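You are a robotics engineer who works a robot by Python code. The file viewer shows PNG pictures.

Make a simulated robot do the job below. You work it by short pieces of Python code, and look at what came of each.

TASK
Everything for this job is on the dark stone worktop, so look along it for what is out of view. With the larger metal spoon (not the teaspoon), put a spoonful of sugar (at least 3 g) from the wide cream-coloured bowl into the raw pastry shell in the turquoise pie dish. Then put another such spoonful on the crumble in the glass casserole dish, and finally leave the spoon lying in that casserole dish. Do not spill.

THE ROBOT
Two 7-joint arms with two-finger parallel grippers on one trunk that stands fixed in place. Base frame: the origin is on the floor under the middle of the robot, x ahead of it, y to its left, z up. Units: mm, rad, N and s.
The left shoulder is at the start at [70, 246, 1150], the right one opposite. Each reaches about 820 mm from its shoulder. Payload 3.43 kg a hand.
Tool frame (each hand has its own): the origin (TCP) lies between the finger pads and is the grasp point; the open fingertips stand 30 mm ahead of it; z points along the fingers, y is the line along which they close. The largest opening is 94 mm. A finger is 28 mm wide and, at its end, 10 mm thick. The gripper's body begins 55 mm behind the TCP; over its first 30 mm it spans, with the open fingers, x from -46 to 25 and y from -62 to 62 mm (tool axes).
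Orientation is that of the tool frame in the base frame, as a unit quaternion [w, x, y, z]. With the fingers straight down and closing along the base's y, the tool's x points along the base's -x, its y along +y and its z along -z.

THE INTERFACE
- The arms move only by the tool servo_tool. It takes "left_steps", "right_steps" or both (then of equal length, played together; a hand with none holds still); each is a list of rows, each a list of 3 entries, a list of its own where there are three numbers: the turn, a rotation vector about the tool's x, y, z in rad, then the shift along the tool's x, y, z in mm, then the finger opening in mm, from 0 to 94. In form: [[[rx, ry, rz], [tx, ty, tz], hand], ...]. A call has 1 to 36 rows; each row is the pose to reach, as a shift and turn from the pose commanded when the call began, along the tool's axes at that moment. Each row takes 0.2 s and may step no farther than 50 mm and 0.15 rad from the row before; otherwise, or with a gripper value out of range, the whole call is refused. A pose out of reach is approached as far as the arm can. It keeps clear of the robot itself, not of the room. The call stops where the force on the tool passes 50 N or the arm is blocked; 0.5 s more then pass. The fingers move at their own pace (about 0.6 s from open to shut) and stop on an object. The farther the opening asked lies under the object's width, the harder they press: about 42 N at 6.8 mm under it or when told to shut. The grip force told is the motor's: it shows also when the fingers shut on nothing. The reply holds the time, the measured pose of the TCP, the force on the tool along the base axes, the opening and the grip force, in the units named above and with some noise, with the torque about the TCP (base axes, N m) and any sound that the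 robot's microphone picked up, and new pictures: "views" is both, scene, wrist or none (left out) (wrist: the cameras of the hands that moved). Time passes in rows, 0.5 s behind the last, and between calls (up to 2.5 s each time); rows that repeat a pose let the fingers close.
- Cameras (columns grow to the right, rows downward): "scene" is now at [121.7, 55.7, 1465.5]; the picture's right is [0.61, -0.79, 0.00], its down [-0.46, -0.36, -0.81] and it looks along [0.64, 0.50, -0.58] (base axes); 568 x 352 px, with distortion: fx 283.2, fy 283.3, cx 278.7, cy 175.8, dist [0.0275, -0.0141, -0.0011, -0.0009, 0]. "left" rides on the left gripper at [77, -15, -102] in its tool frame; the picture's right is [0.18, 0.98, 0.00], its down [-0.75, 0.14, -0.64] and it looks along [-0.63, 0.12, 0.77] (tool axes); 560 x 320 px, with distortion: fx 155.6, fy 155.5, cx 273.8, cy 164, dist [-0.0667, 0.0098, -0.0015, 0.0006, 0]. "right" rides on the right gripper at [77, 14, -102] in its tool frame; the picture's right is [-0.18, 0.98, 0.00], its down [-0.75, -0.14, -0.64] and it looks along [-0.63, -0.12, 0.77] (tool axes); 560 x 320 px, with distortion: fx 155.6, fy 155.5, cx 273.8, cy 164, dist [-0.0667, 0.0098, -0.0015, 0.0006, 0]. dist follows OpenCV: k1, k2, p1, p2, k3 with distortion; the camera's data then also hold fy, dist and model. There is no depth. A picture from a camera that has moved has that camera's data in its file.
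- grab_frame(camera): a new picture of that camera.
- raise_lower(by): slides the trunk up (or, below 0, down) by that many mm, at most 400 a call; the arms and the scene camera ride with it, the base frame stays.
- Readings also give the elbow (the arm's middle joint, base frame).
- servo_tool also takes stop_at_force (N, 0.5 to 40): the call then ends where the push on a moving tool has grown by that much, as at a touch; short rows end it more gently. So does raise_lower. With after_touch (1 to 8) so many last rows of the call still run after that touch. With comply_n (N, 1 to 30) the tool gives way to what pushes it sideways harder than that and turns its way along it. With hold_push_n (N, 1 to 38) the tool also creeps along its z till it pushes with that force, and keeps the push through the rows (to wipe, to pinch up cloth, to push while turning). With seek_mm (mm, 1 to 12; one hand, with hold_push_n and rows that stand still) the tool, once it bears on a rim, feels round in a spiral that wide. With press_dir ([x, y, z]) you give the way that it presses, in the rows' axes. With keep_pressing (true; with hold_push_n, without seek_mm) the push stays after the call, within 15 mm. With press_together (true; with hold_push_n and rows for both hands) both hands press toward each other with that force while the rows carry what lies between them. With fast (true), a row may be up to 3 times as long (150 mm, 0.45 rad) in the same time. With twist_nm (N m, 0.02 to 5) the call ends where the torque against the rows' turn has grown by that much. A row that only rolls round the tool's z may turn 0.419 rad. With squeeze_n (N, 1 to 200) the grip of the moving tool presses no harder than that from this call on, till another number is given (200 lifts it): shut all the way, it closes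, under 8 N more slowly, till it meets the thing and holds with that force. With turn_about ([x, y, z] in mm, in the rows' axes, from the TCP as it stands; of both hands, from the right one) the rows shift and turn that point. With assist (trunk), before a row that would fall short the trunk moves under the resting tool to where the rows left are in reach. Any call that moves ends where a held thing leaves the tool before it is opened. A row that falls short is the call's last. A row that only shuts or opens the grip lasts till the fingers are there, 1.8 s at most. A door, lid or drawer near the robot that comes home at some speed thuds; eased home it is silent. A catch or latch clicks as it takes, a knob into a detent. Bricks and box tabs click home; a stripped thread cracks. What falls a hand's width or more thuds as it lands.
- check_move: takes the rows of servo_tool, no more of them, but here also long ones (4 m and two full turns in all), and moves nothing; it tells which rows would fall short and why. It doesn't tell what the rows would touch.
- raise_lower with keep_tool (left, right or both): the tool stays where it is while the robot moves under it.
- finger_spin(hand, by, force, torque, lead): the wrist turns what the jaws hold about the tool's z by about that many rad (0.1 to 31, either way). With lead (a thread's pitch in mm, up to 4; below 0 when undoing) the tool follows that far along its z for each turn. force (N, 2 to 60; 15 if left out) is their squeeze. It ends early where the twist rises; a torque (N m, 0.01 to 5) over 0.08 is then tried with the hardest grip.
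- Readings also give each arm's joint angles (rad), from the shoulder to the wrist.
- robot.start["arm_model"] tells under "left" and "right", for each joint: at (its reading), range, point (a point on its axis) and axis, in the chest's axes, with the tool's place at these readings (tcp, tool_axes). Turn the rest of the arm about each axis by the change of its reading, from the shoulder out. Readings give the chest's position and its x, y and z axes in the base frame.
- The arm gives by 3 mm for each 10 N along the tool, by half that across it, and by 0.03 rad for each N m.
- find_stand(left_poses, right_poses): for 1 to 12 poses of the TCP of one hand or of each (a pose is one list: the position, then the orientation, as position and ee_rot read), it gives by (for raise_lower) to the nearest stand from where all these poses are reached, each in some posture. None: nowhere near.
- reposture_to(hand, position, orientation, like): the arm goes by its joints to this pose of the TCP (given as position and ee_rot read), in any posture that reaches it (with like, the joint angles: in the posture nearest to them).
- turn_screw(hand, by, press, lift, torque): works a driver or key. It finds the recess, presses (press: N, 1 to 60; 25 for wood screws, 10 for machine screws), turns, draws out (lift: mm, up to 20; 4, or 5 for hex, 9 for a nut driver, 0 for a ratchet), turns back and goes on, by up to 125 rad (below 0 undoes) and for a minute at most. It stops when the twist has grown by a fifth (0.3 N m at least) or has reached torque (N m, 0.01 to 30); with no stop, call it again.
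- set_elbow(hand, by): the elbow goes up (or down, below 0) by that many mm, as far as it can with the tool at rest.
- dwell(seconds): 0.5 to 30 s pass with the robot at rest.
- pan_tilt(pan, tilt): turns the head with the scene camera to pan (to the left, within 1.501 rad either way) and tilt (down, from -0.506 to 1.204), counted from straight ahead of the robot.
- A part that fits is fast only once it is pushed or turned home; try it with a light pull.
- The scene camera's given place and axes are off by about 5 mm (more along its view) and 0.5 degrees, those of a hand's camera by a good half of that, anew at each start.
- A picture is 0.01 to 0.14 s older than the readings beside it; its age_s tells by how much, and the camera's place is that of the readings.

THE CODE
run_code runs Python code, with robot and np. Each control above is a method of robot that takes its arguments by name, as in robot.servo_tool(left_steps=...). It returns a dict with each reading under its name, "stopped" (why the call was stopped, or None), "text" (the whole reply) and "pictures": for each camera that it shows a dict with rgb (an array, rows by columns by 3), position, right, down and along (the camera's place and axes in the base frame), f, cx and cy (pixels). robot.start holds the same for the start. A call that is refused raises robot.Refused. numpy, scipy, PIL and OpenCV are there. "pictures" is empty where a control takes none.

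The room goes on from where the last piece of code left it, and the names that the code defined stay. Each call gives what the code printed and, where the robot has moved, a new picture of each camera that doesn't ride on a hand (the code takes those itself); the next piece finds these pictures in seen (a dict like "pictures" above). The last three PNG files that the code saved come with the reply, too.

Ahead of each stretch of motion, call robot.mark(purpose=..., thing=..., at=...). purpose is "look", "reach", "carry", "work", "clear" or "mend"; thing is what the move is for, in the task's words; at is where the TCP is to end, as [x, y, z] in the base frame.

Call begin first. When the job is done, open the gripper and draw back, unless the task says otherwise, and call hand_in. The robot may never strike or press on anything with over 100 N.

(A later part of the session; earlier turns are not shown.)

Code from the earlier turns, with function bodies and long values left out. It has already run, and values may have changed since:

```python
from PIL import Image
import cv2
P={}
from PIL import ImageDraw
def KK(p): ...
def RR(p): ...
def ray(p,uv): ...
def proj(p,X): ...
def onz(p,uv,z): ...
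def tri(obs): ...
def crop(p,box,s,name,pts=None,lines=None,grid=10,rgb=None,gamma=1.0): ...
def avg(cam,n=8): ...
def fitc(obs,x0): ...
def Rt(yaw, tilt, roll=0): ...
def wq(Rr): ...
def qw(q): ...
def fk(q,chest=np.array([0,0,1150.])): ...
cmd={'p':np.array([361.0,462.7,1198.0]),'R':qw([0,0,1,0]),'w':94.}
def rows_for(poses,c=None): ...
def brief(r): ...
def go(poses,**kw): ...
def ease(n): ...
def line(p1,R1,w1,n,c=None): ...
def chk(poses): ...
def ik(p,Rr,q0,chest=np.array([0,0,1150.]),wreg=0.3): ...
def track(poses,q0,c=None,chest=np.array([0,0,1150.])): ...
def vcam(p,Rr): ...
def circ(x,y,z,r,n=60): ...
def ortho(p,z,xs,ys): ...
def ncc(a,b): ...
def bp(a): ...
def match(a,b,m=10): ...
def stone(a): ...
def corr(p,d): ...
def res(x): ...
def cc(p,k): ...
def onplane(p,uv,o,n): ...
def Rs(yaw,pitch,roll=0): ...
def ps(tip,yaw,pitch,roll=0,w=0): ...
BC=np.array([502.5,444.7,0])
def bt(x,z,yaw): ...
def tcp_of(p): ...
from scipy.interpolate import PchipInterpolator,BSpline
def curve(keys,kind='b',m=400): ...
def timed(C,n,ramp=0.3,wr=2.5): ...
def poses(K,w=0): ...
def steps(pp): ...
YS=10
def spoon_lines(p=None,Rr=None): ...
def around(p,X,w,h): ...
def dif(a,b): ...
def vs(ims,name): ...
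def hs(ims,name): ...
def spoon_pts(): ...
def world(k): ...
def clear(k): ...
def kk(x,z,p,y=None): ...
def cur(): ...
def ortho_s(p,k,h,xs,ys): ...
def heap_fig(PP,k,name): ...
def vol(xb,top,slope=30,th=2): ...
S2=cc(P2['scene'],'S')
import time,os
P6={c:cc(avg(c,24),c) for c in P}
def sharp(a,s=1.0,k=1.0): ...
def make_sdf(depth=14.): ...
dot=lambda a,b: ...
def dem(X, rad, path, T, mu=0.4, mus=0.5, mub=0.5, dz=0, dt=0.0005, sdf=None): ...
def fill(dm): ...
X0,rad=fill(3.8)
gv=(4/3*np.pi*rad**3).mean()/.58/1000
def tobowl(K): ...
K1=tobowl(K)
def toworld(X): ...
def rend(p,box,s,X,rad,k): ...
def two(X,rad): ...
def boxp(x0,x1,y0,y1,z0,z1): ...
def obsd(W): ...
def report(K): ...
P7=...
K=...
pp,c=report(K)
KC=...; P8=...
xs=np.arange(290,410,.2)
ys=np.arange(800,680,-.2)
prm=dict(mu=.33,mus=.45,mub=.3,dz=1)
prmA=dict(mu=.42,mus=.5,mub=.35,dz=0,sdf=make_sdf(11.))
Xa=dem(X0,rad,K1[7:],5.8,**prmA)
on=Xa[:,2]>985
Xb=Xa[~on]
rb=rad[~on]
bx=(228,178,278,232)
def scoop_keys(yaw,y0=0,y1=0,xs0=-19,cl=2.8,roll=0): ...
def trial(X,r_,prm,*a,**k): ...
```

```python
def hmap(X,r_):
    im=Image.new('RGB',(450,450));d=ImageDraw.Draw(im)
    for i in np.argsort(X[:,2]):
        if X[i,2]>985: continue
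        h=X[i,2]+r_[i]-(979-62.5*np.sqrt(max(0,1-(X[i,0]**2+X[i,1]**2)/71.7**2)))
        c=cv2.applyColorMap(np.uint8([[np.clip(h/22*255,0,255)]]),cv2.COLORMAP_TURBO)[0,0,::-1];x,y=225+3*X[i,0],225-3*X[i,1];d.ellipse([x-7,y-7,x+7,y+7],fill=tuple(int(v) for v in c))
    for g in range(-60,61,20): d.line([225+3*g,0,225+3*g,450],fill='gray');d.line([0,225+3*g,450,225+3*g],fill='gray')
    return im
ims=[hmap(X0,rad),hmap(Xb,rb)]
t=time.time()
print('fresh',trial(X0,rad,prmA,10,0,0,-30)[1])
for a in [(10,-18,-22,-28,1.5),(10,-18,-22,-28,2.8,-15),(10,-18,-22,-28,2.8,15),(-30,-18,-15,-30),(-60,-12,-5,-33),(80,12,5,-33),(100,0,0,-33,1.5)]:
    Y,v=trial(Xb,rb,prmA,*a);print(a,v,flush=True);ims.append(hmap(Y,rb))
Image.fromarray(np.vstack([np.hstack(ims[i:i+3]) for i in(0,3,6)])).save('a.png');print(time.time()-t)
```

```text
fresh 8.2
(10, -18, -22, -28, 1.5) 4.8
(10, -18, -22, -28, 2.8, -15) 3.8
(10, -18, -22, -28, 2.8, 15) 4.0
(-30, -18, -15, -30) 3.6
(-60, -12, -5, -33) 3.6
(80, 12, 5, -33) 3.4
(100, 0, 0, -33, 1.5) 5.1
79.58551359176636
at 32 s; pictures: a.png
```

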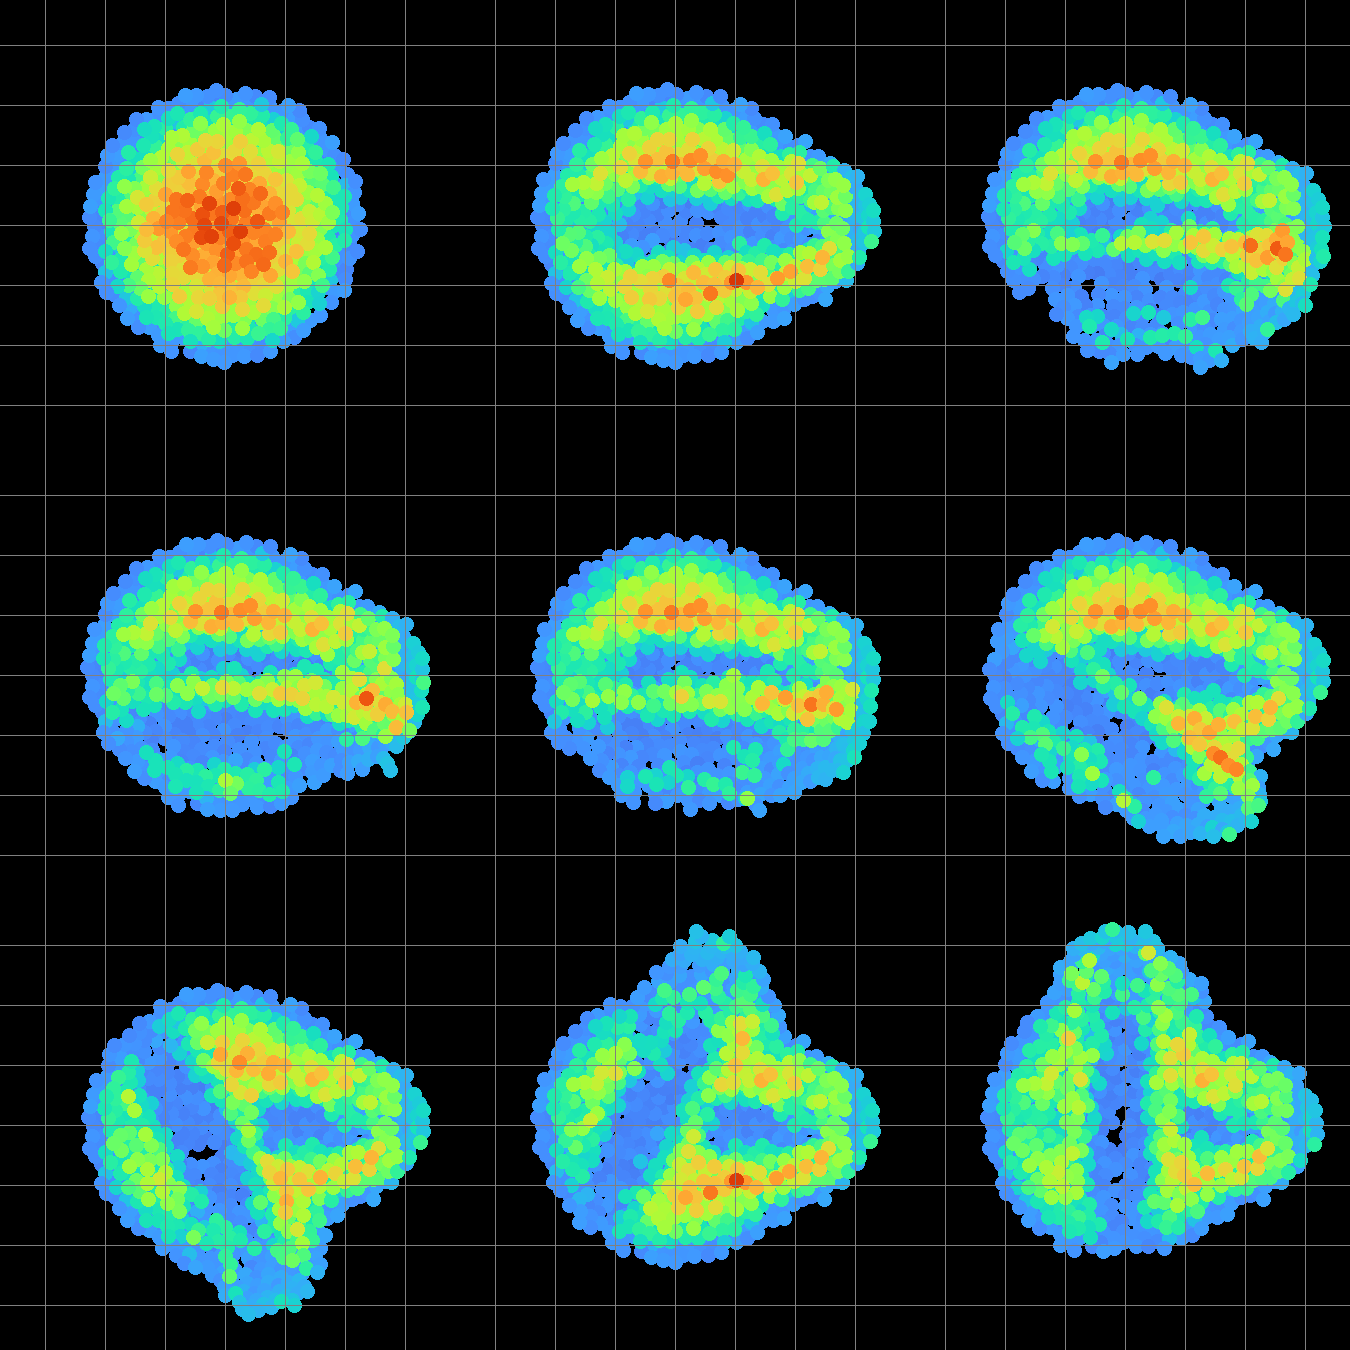

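```python
def fb(x,y,z,p,ro=0,dy=0): return np.r_[BC+Rs(YS,0).apply([x,y,z]),YS+dy,p,ro]
def low(x,y,p,ro=0,dy=0,cl=2.8):
    z=917.
    while clear(fb(x,y,z,p,ro,dy))[0]<cl: z+=max(.2,cl-clear(fb(x,y,z,p,ro,dy))[0])
    return fb(x,y,z,p,ro,dy)
def run(X,r_,prm,ks,n):
    K2=timed(curve(ks,'p'),n,ramp=.05,wr=1);c=np.array([clear(k) for k in K2]).min(0)
    Y=dem(X,r_,tobowl(K2),n*.2-.1,**prm);return Y,round(float((Y[:,2]>985).sum()*gv),1),c
def gather(x0,x1,y1,p=54,ro=60):
    return [fb(x0,43,950,p,ro),low(x0,42,p,ro),low((2*x0+x1)/3,30,p,ro),low(x1,y1+8,p,ro),fb(x1,y1,928,p+3,ro+3),fb(x1-3,y1,948,p+6,ro+5)]
ims=[]
for g in [(8,8,8),(0,5,2)]:
    Yg,v,c=run(Xb,rb,prmA,gather(*g),10);ims.append(hmap(Yg,rb));Yg=dem(Yg,rb,None,.3,**prmA);print(g,c)
    for a in [(10,-8,-8,-28),(10,-15,-13,-28)]:
        Y,v=trial(Yg,rb,prmA,*a);print('  ',a,v,flush=True);ims.append(hmap(Y,rb))
for a in [(10,-14,-14,-28),(10,-24,-12,-28),(10,22,14,-28)]:
    Y,v=trial(Xb,rb,prmA,*a);print(a,v,flush=True);ims.append(hmap(Y,rb))
Image.fromarray(np.vstack([np.hstack(ims[i:i+3]) for i in(0,3,6)])).save('a.png')
```

```text
(8, 8, 8) [ 2.1 20.2]
   (10, -8, -8, -28) 5.7
   (10, -15, -13, -28) 5.3
(0, 5, 2) [ 2.3 15.3]
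   (10, -8, -8, -28) 6.3
   (10, -15, -13, -28) 6.3
(10, -14, -14, -28) 5.0
(10, -24, -12, -28) 4.3
(10, 22, 14, -28) 5.0
at 32 s; pictures: a.png
```

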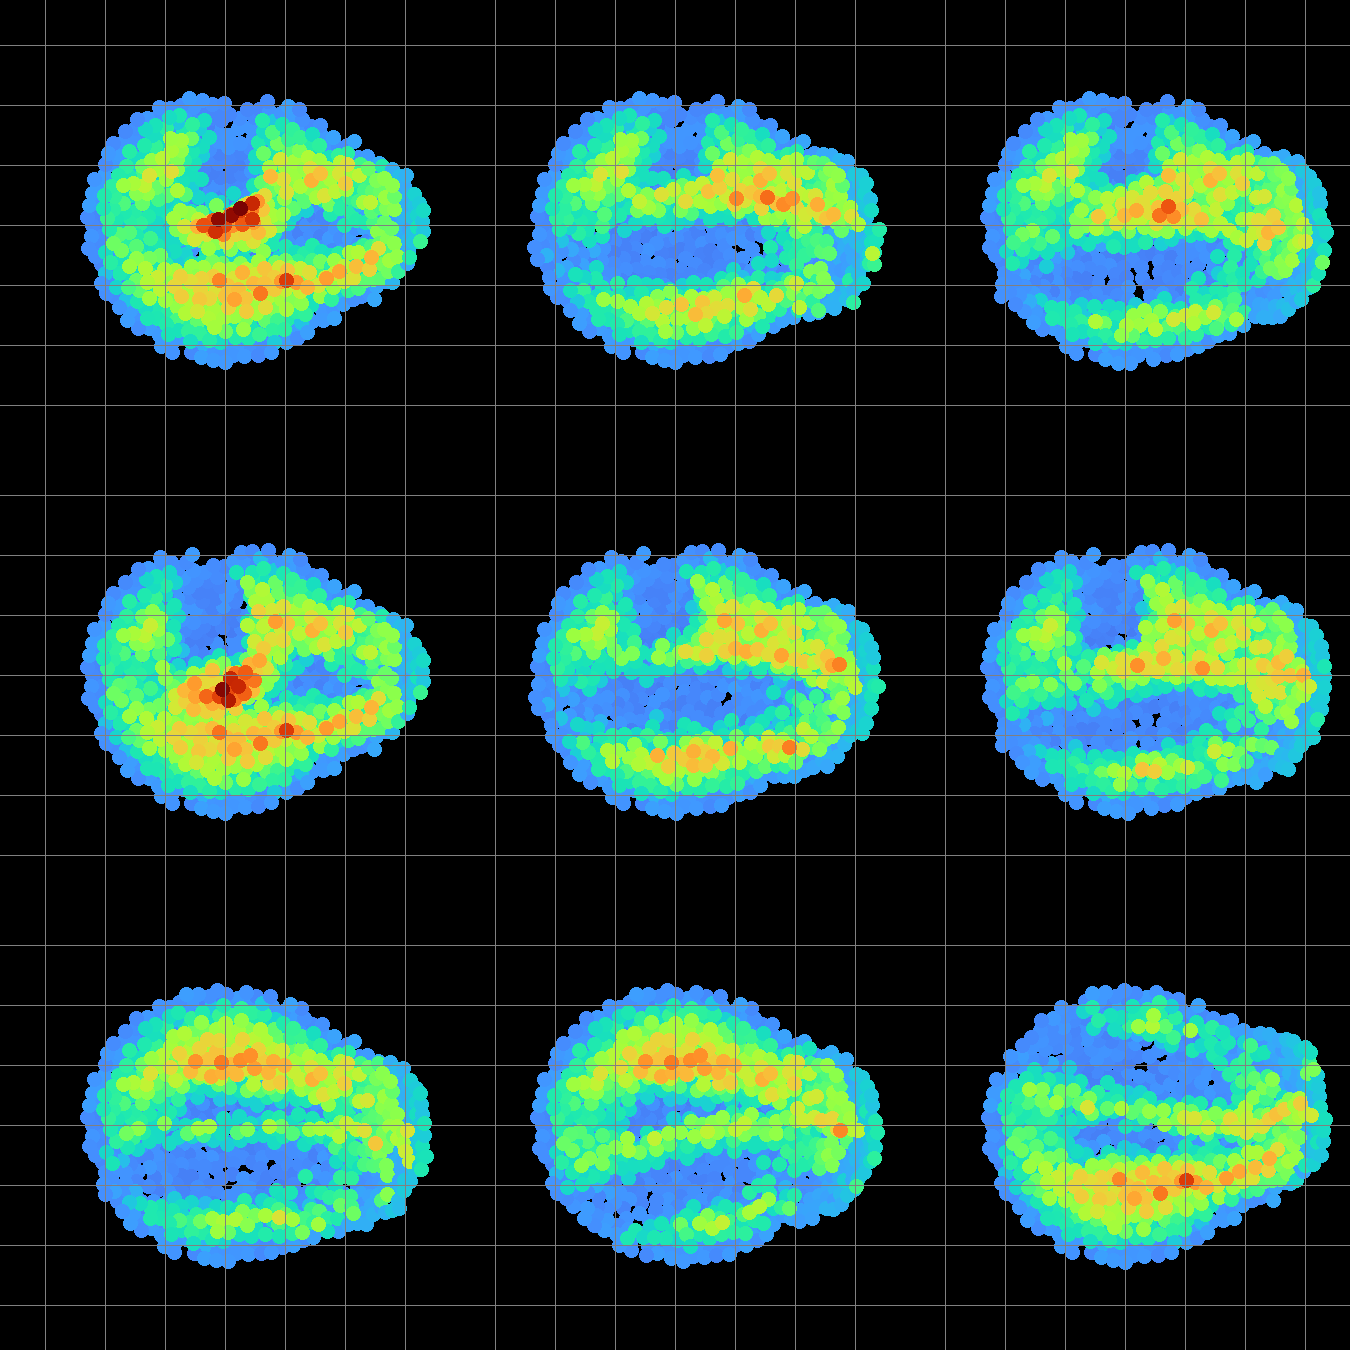

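```python
def stroke(ys,ro=(0,0,0),xs0=-28,cl=2.3,rc=4,dy=0):
    xk=[xs0,-17,-6,6,20,34,46,55];out=[];ye=ys[-1];sc=np.sqrt(1-(ye/62)**2)
    for x in xk:
        y=float(PchipInterpolator([xs0,-3,25,55],ys)(x));r_=np.interp(x,[xs0,10,50],ro);p=np.interp(x,[-36,-28,-17,-6,6,20,34,46,55],[61,57,52,47,42,36,31,25,20]);x=x*sc if x>0 else x
        for it in range(3):
            k=low(x,y,p,r_,dy,cl)
            while clear(k)[1]<rc: k[4]+=.4
            p=k[4]
        out.append(k)
    e=out[0]
    return [fb(xs0-3,ys[0],e[2]+10,e[4]+2,ro[0],dy)]+out+[fb(62.5*sc,ye,960,17.8,ro[2]*.5,dy),fb(61*sc,ye*.9,981,9.5,0,dy),fb(53*sc,ye*.7,998,2.3,0,dy),fb(45,ye*.5,1014,-4,0,dy)]
ims=[]
for a in [((-14,-17,-16,-8),),((14,18,16,6),),((22,12,-10,-14),(45,35,0)),((25,25,14,-8),(10,25,15)),((-5,-16,-18,-10),(25,10,0)),((28,16,2,-5),(40,20,0))]:
    Y,v,c=run(Xb,rb,prmA,stroke(*a),25);print(a,v,c,flush=True);ims.append(hmap(Y,rb))
Y,v,c=run(Yg,rb,prmA,stroke((-11,-11,-13,-8)),25);print('gathered',v,c)
Image.fromarray(np.vstack([np.hstack(ims[i:i+3]) for i in(0,3)])).save('a.png')
```

```text
((-14, -17, -16, -8),) 5.1 [2.2 3.6]
((14, 18, 16, 6),) 5.2 [2.2 3.4]
((22, 12, -10, -14), (45, 35, 0)) 4.4 [2.1 3.5]
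((25, 25, 14, -8), (10, 25, 15)) 4.8 [1.7 2.4]
((-5, -16, -18, -10), (25, 10, 0)) 5.4 [2.1 3.7]
((28, 16, 2, -5), (40, 20, 0)) 4.3 [2.1 1.8]
gathered 6.5 [2.1 3.4]
at 32 s; pictures: a.png
```

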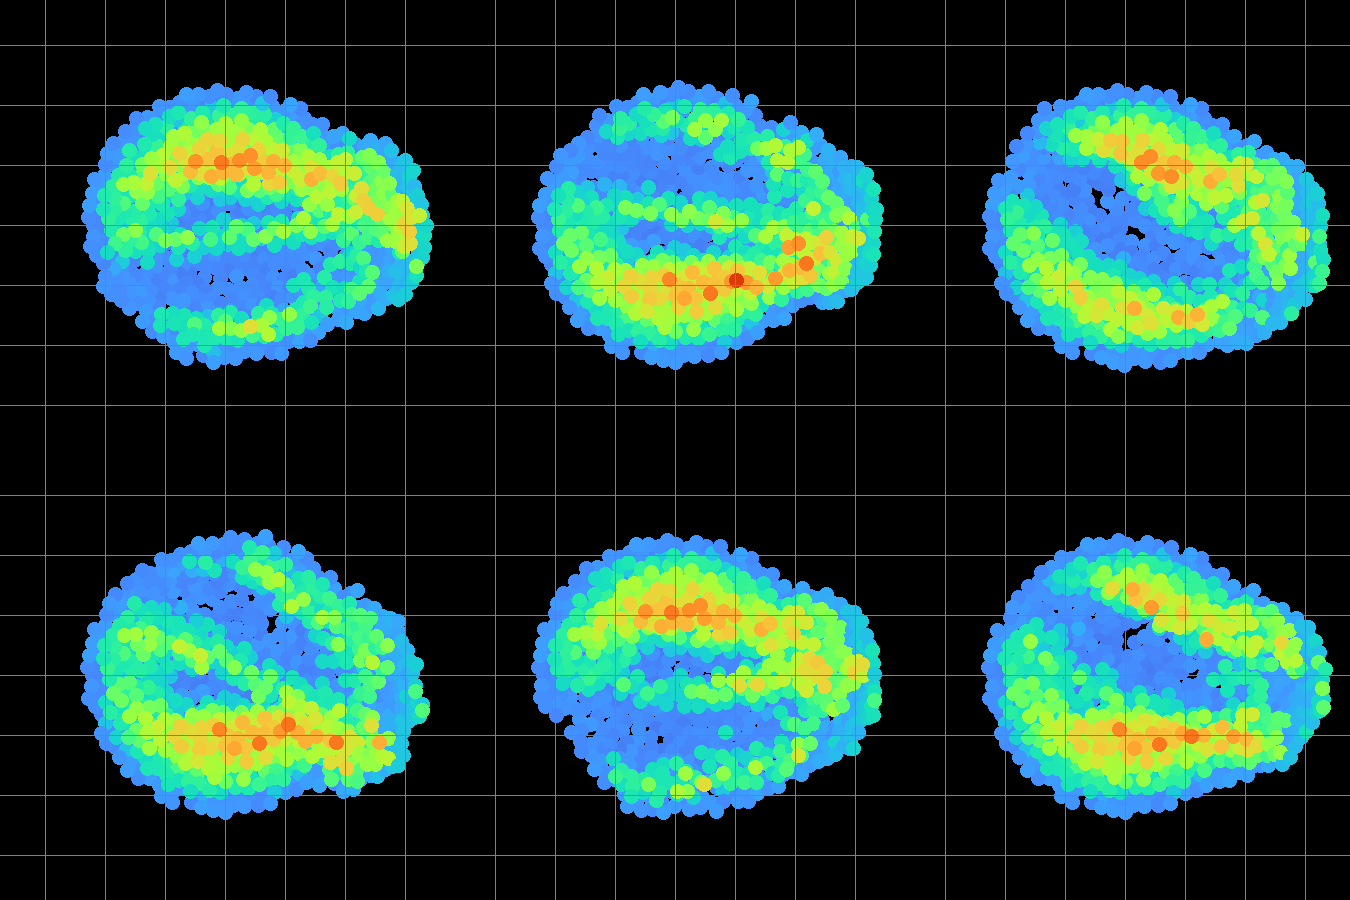

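```python
def gather(x0,x1,y1,p=54,ro=60,y0=42):
    return [fb(x0,y0+1,952,p,ro),low(x0,y0,p,ro,0,3.3),low((2*x0+x1)/3,y0-12,p,ro,0,3.3),low(x1,y1+8,p,ro,0,3.3),fb(x1,y1,928,p+3,ro),fb(x1-6,y1,948,p+7,ro-5)]
ims=[]
for g in [(8,12,0,48,60),(16,18,0,46,60,40),(4,18,-2,48,55),(22,16,0,45,70,37)]:
    Yg,v,c=run(Xb,rb,prmA,gather(*g)+[fb(-25,-8,952,58,15),fb(-31,-10,940,61,0)],16);ims.append(hmap(Yg,rb));print(g,c)
    Y,v,c=run(Xb,rb,prmA,gather(*g)+[fb(-22,-8,952,58,20)]+stroke((-10,-11,-12,-8),cl=2.6),42);print('  ',v,c,flush=True);ims.append(hmap(Y,rb))
Image.fromarray(np.vstack([np.hstack(ims[i::2]) for i in(0,1)])).save('a.png')
```

```text
(8, 12, 0, 48, 60) [ 3.  13.7]
   6.6 [2.2 2.8]
(16, 18, 0, 46, 60, 40) [ 3.1 15.4]
   6.2 [2.2 2.9]
(4, 18, -2, 48, 55) [ 3.  12.1]
   6.4 [2.3 3.2]
(22, 16, 0, 45, 70, 37) [ 3.  15.1]
   5.9 [2.4 3.4]
at 32 s; pictures: a.png
```

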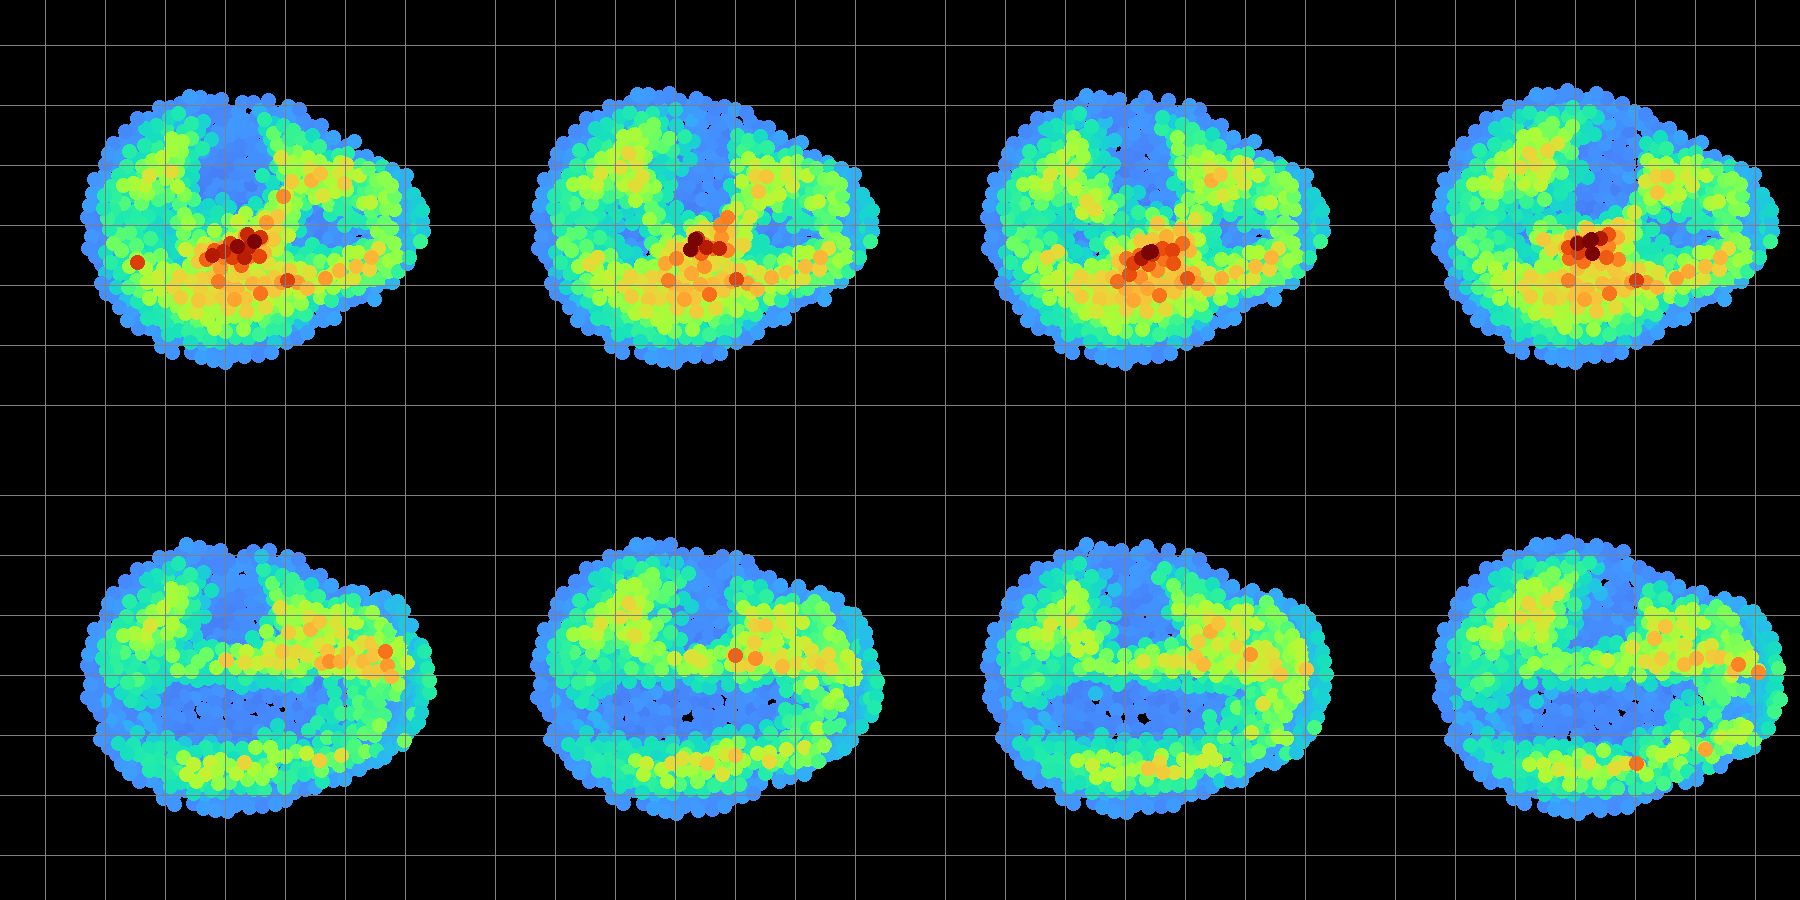

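```python
gk=gather(8,12,0,48,60);sk=stroke((-10,-11,-12,-8),xs0=-26,cl=2.7,rc=5)
print(np.array(gk).round(1));print(np.array(sk).round(1))
Cb=curve([KC,[343,750,1000,22,58,73],[375,660,1020,19,54,68],[470,530,1020,13,50,62],fb(8,41,1003,48,60),fb(8,41,965,48,60)])
Kb=timed(Cb,15,ramp=.3)
pp,c=report(Kb);print([clear(k) for k in Cb[::20]][-8:])
Cg=curve([Kb[-1]]+gk[1:]+[fb(-18,-8,950,57,22),sk[0]],'p')
Kg=timed(Cg,21,ramp=.12,wr=1.1)
print(np.array([clear(k) for k in Kg]).T)
pp,c=report(np.vstack([Kb,Kg]))
```

```text
[[502.9 488.4 952.   10.   48.   60. ]
 [503.1 487.5 935.   10.   48.   60. ]
 [506.5 475.9 927.6  10.   48.   60. ]
 [512.9 454.7 922.6  10.   48.   60. ]
 [514.3 446.8 928.   10.   51.   60. ]
 [508.4 445.7 948.   10.   55.   55. ]]
[[ 475.7  429.8  938.8   10.    58.1    0. ]
 [ 478.6  430.3  928.8   10.    56.1    0. ]
 [ 487.6  431.5  924.7   10.    52.     0. ]
 [ 498.5  432.9  922.1   10.    47.     0. ]
 [ 510.3  434.5  921.3   10.    43.6    0. ]
 [ 524.1  436.4  923.2   10.    38.4    0. ]
 [ 537.7  439.2  928.3   10.    33.     0. ]
 [ 549.1  442.9  935.4   10.    30.6    0. ]
 [ 557.6  446.3  943.4   10.    25.2    0. ]
 [ 564.9  447.6  960.    10.    17.8    0. ]
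 [ 563.3  448.1  981.    10.     9.5    0. ]
 [ 555.2  448.3  998.    10.     2.3    0. ]
 [ 547.5  448.6 1014.    10.    -4.     0. ]]
hand {'pie': 52, 'pieh': 90, 'red': 80, 'ring': 89, 'spout': 228, 'wood': 247, 'bowl': 60, 'cass': 160}
spoon {'pie': 0, 'pieh': 45, 'red': 61, 'ring': 83, 'spout': 196, 'wood': 227, 'bowl': 0, 'cass': 92}
pie rim 41.1 cass rim 91.7 max step 33.6 0.040450123968508014
[353. 725. 998.  21.  57.  72.] [ 1.92 -0.26 -1.36  1.86  0.17 -0.64 -0.98] 0.0 [ 342.  200. 1243.]
[ 419.  602. 1019.   16.   52.   65.] [ 2.44 -0.4  -0.84  1.95 -0.24 -1.06 -0.34] 0.0 [ 262.  153. 1348.]
[498. 494. 995.  10.  48.  60.] [ 2.55 -0.4  -0.48  1.85 -0.16 -1.35 -0.02] 0.0 [ 244.  146. 1361.]
[503. 486. 965.  10.  48.  60.] [ 2.49 -0.4  -0.46  1.85 -0.16 -1.32  0.03] 0.0 [ 256.  145. 1350.]
every row is in reach
[(np.float64(63.9), np.float64(107.6)), (np.float64(47.9), np.float64(95.5)), (np.float64(35.8), np.float64(85.9)), (np.float64(28.8), np.float64(78.3)), (np.float64(26.2), np.float64(71.8)), (np.float64(24.9), np.float64(65.3)), (np.float64(22.8), np.float64(57.5)), (np.float64(19.5), np.float64(47.4))]
[[14.9 13.5 11.9  6.2  2.5  3.4  3.5  3.3  5.7 13.6 22.7 30.2 31.  28.  24.  20.1 16.3 12.4  9.1  7.3  7. ]
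 [34.  28.9 22.3 16.7 13.4 14.1 15.  16.2 20.7 30.7 37.9 41.4 38.5 35.2 32.1 29.5 27.4 23.8 19.2 16.  15.5]]
hand {'pie': 52, 'pieh': 90, 'red': 80, 'ring': 89, 'spout': 193, 'wood': 176, 'bowl': 26, 'cass': 132}
spoon {'pie': 0, 'pieh': 45, 'red': 61, 'ring': 83, 'spout': 196, 'wood': 227, 'bowl': 0, 'cass': 89}
pie rim 41.1 cass rim 89.3 max step 33.6 0.1307142219873226
[353. 725. 998.  21.  57.  72.] [ 1.92 -0.26 -1.36  1.86  0.17 -0.64 -0.98] 0.0 [ 342.  200. 1243.]
[ 419.  602. 1019.   16.   52.   65.] [ 2.44 -0.4  -0.84  1.95 -0.24 -1.06 -0.34] 0.0 [ 262.  153. 1348.]
[498. 494. 995.  10.  48.  60.] [ 2.55 -0.4  -0.48  1.85 -0.16 -1.35 -0.02] 0.0 [ 244.  146. 1361.]
[503. 487. 964.  10.  48.  60.] [ 2.48 -0.4  -0.46  1.85 -0.16 -1.31  0.03] 0.0 [ 257.  145. 1349.]
[504. 484. 931.  10.  48.  60.] [ 2.41 -0.4  -0.45  1.85 -0.17 -1.27  0.07] 0.0 [ 271.  145. 1335.]
[514. 450. 925.  10.  49.  60.] [ 2.41 -0.4  -0.36  1.8  -0.12 -1.39  0.15] 0.0 [ 271.  143. 1334.]
[503. 443. 949.  10.  56.  48.] [ 2.42 -0.28 -0.39  1.62  0.11 -1.72  0.1 ] 0.0 [ 275.  176. 1344.]
[485. 433. 950.  10.  57.  19.] [ 2.39 -0.08 -0.47  1.44  0.58 -2.12  0.29] 0.0 [ 287.  237. 1344.]
[476. 430. 939.  10.  58.  -0.] [ 2.36  0.08 -0.5   1.36  0.88 -2.32  0.49] 0.0 [ 290.  283. 1337.]
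every row is in reach
at 32 s; pictures: scene
```

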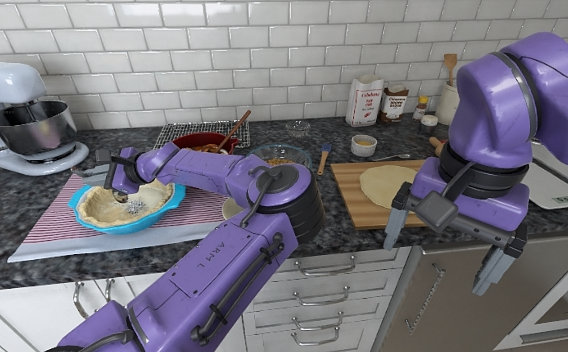

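```python
pp=poses(Kb)
robot.mark(purpose='carry',thing='larger metal spoon back to the sugar bowl',at=pp[-1][0].round().tolist())
r=go(pp);KC=cur()
P9={c:cc(avg(c),c) for c in P}
sp=spoon_lines()
crop(P9['left'],(0,0,560,320),3,'a.png',grid=0)
crop(P9['left'],around(P9['left'],[347,748,925],70,60),14,'b.png',grid=0)
crop(P9['right'],(415,35,560,150),8,'c.png',pts=proj(P9['right'],sp[0][::3]),grid=0)
print(tcp_of(avg('left',16))[0]-cmd['p'])
```

```text
stopped None | t 36.1
  left_position [418.1, 456.5, 1079.1]
  left_ee_rot [-0.313, 0.174, 0.84, 0.408]
  left_wrist_force [-0.5, 0.0, 0.0]
  left_ft_torque [-0.02, 0.05, -0.02]
  left_gripper_width 10.0
  left_finger_force 41.2
  left_joint angles [2.58, -0.162, -0.274, 1.848, -0.365, -1.491, 0.274]
  left_elbow [245.2, 206.0, 1379.5]
  chest position [-0.4, -0.3, 1152.3]
  + left joints allow a turn about the tool's z of [4.363, -0.524]
  err [1.142 0.339 0.618] [-0.003  0.003  0.002]
[0.778 2.836 1.297]
at 36 s; pictures: scene, a.png, b.png, c.png
```

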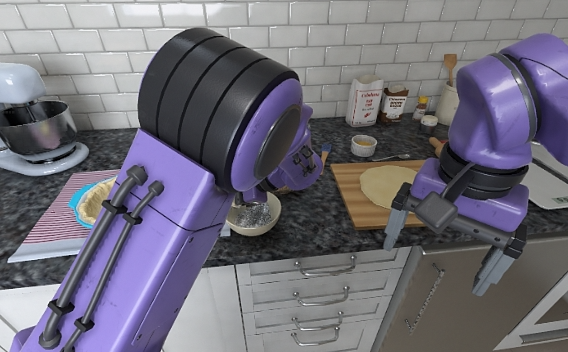

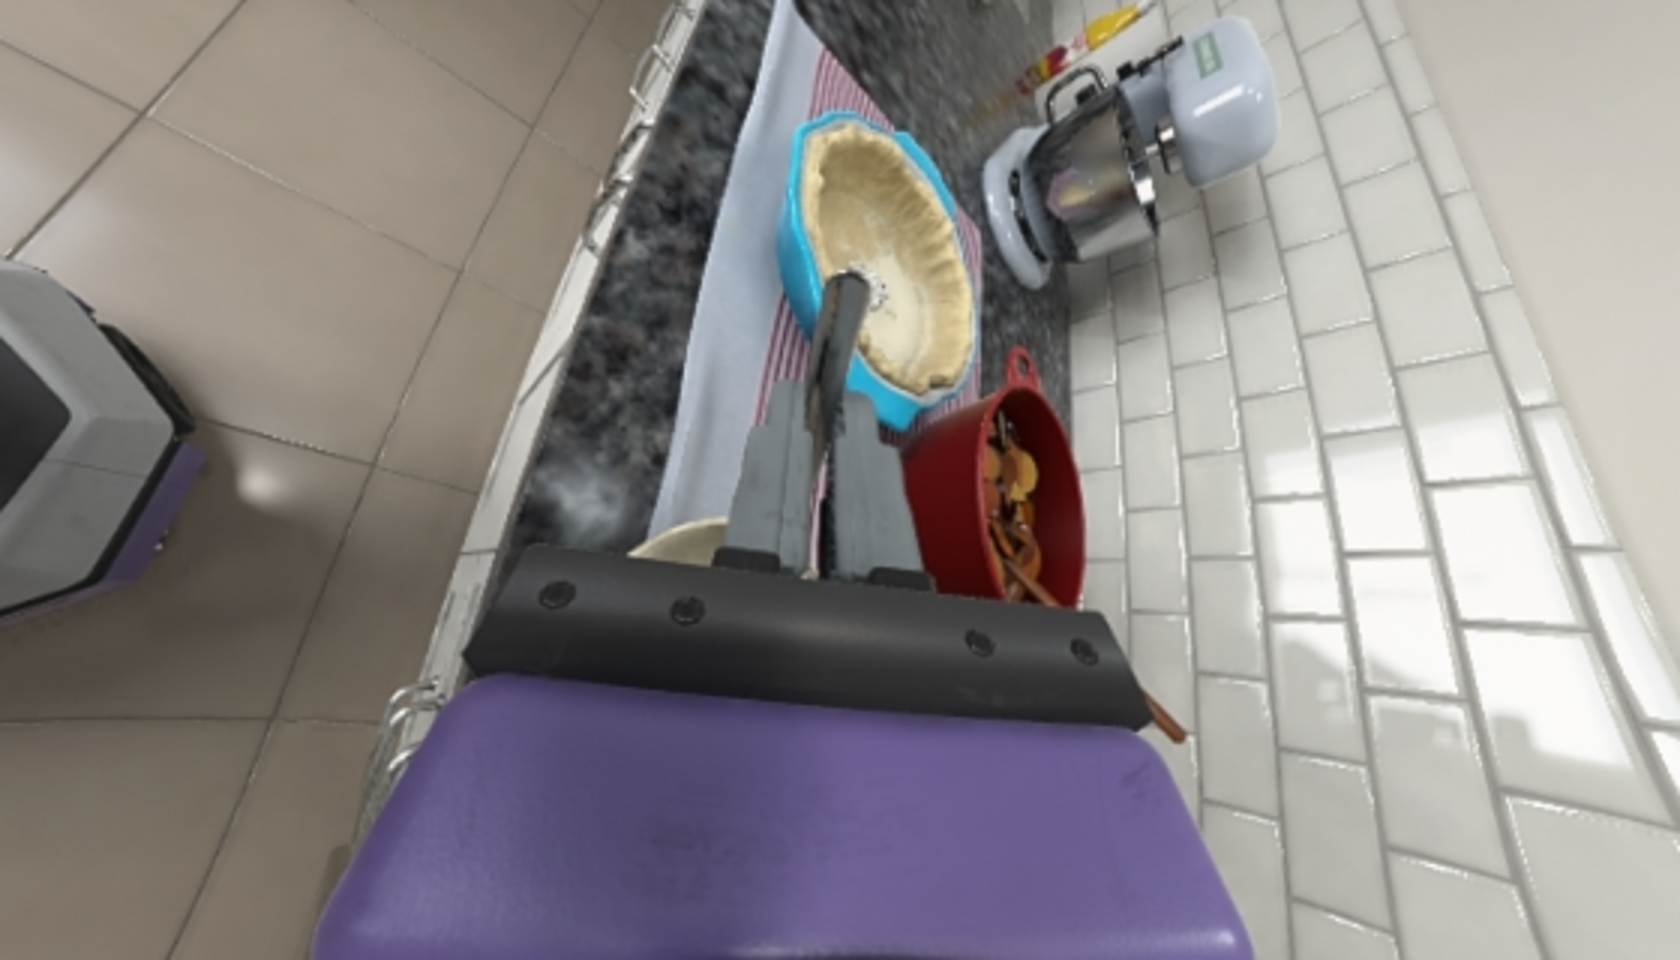

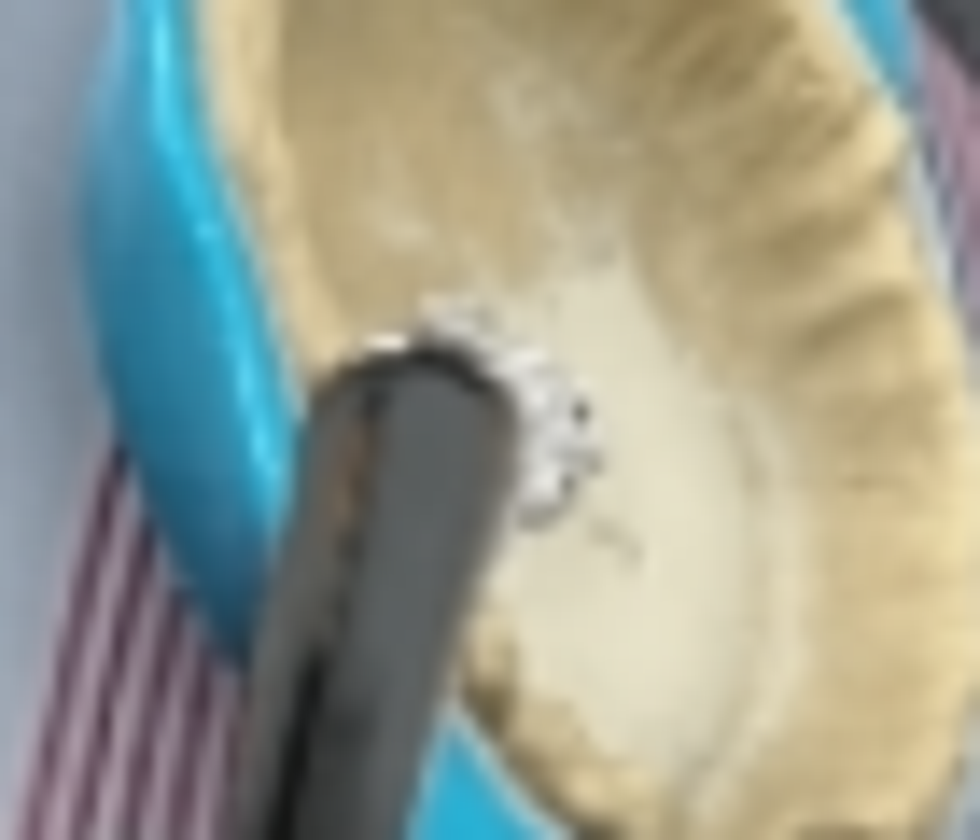

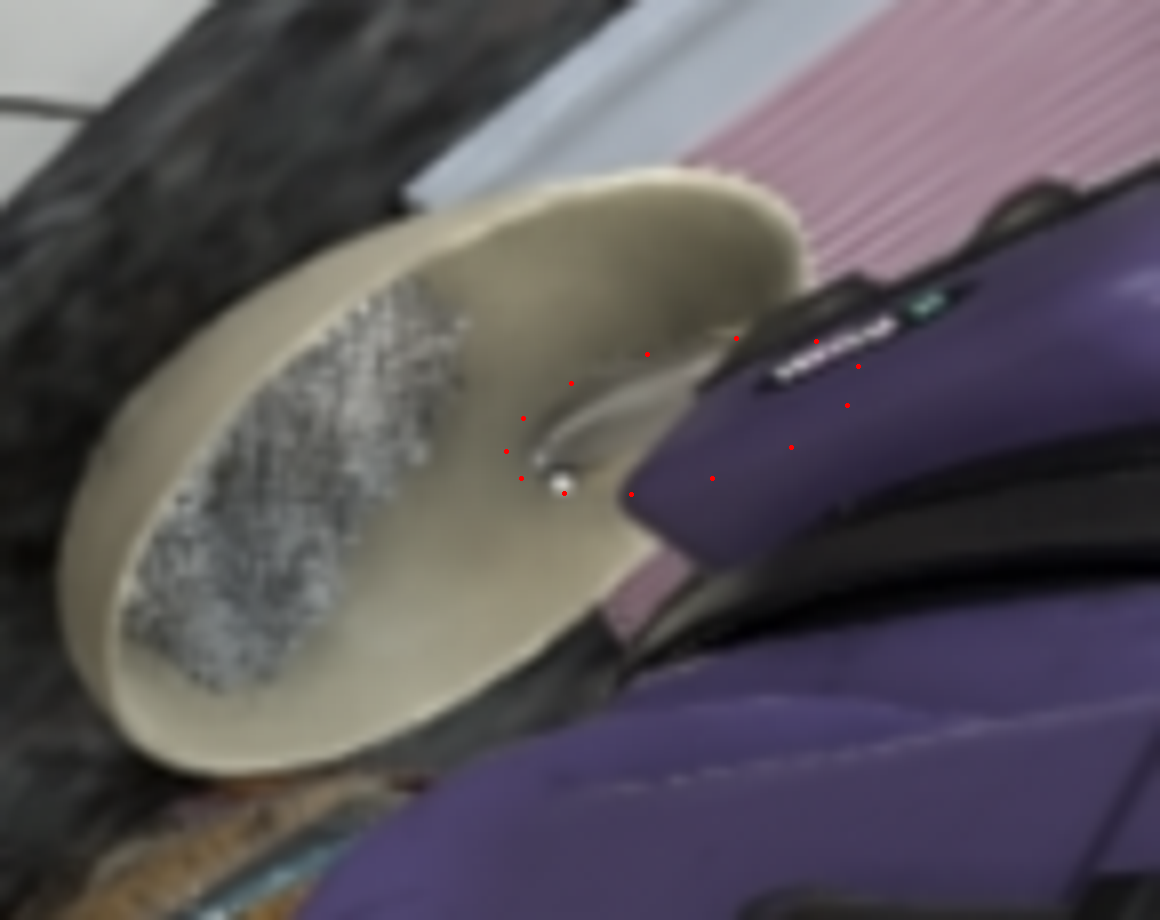

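```python
gk2=[k+np.array([0,-1.5,0,0,0,0]) for k in gk[1:]]
Kg=timed(curve([KC]+gk2+[fb(-18,-8,950,57,22),sk[0]],'p'),21,ramp=.12,wr=1.1)
pp=poses(Kg);steps(pp);c=chk(pp)
if 'every row' in c['text']:
    robot.mark(purpose='work',thing='gather the sugar in the wide cream-coloured bowl for a full spoonful',at=pp[-1][0].round().tolist())
    r=go(pp,stop_at_force=5);KC=cur()
    P10={c:cc(avg(c),c) for c in P}
    sp=spoon_lines()
    crop(P10['scene'],(205,160,305,240),10,'a.png',pts=proj(P10['scene'],sp[0][::3]),grid=0)
    crop(P10['left'],(0,0,560,320),3,'b.png',grid=0)
    crop(P10['right'],(415,35,560,150),8,'c.png',pts=proj(P10['right'],sp[0][::3]),grid=0)
    print(tcp_of(avg('left',16))[0]-cmd['p'])
```

```text
max step 13.5 0.13076668201327474
every row is in reach
stopped None | t 42.9
  left_position [416.3, 420.0, 1070.5]
  left_ee_rot [-0.4, -0.079, 0.912, -0.034]
  left_wrist_force [-0.4, -0.3, 0.1]
  left_ft_torque [0.01, 0.01, 0.0]
  left_gripper_width 10.0
  left_finger_force 40.6
  left_joint angles [2.405, 0.168, -0.393, 1.356, 0.794, -2.337, 0.586]
  left_elbow [280.5, 305.8, 1342.4]
  chest position [-0.1, -0.0, 1150.1]
  + left joints allow a turn about the tool's z of [4.538, -2.793]
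  err [ 1.538  0.674 -0.299] [ 0.     0.005 -0.002]
[-1.172  0.873  1.398]
at 43 s; pictures: scene, a.png, b.png, c.png
```

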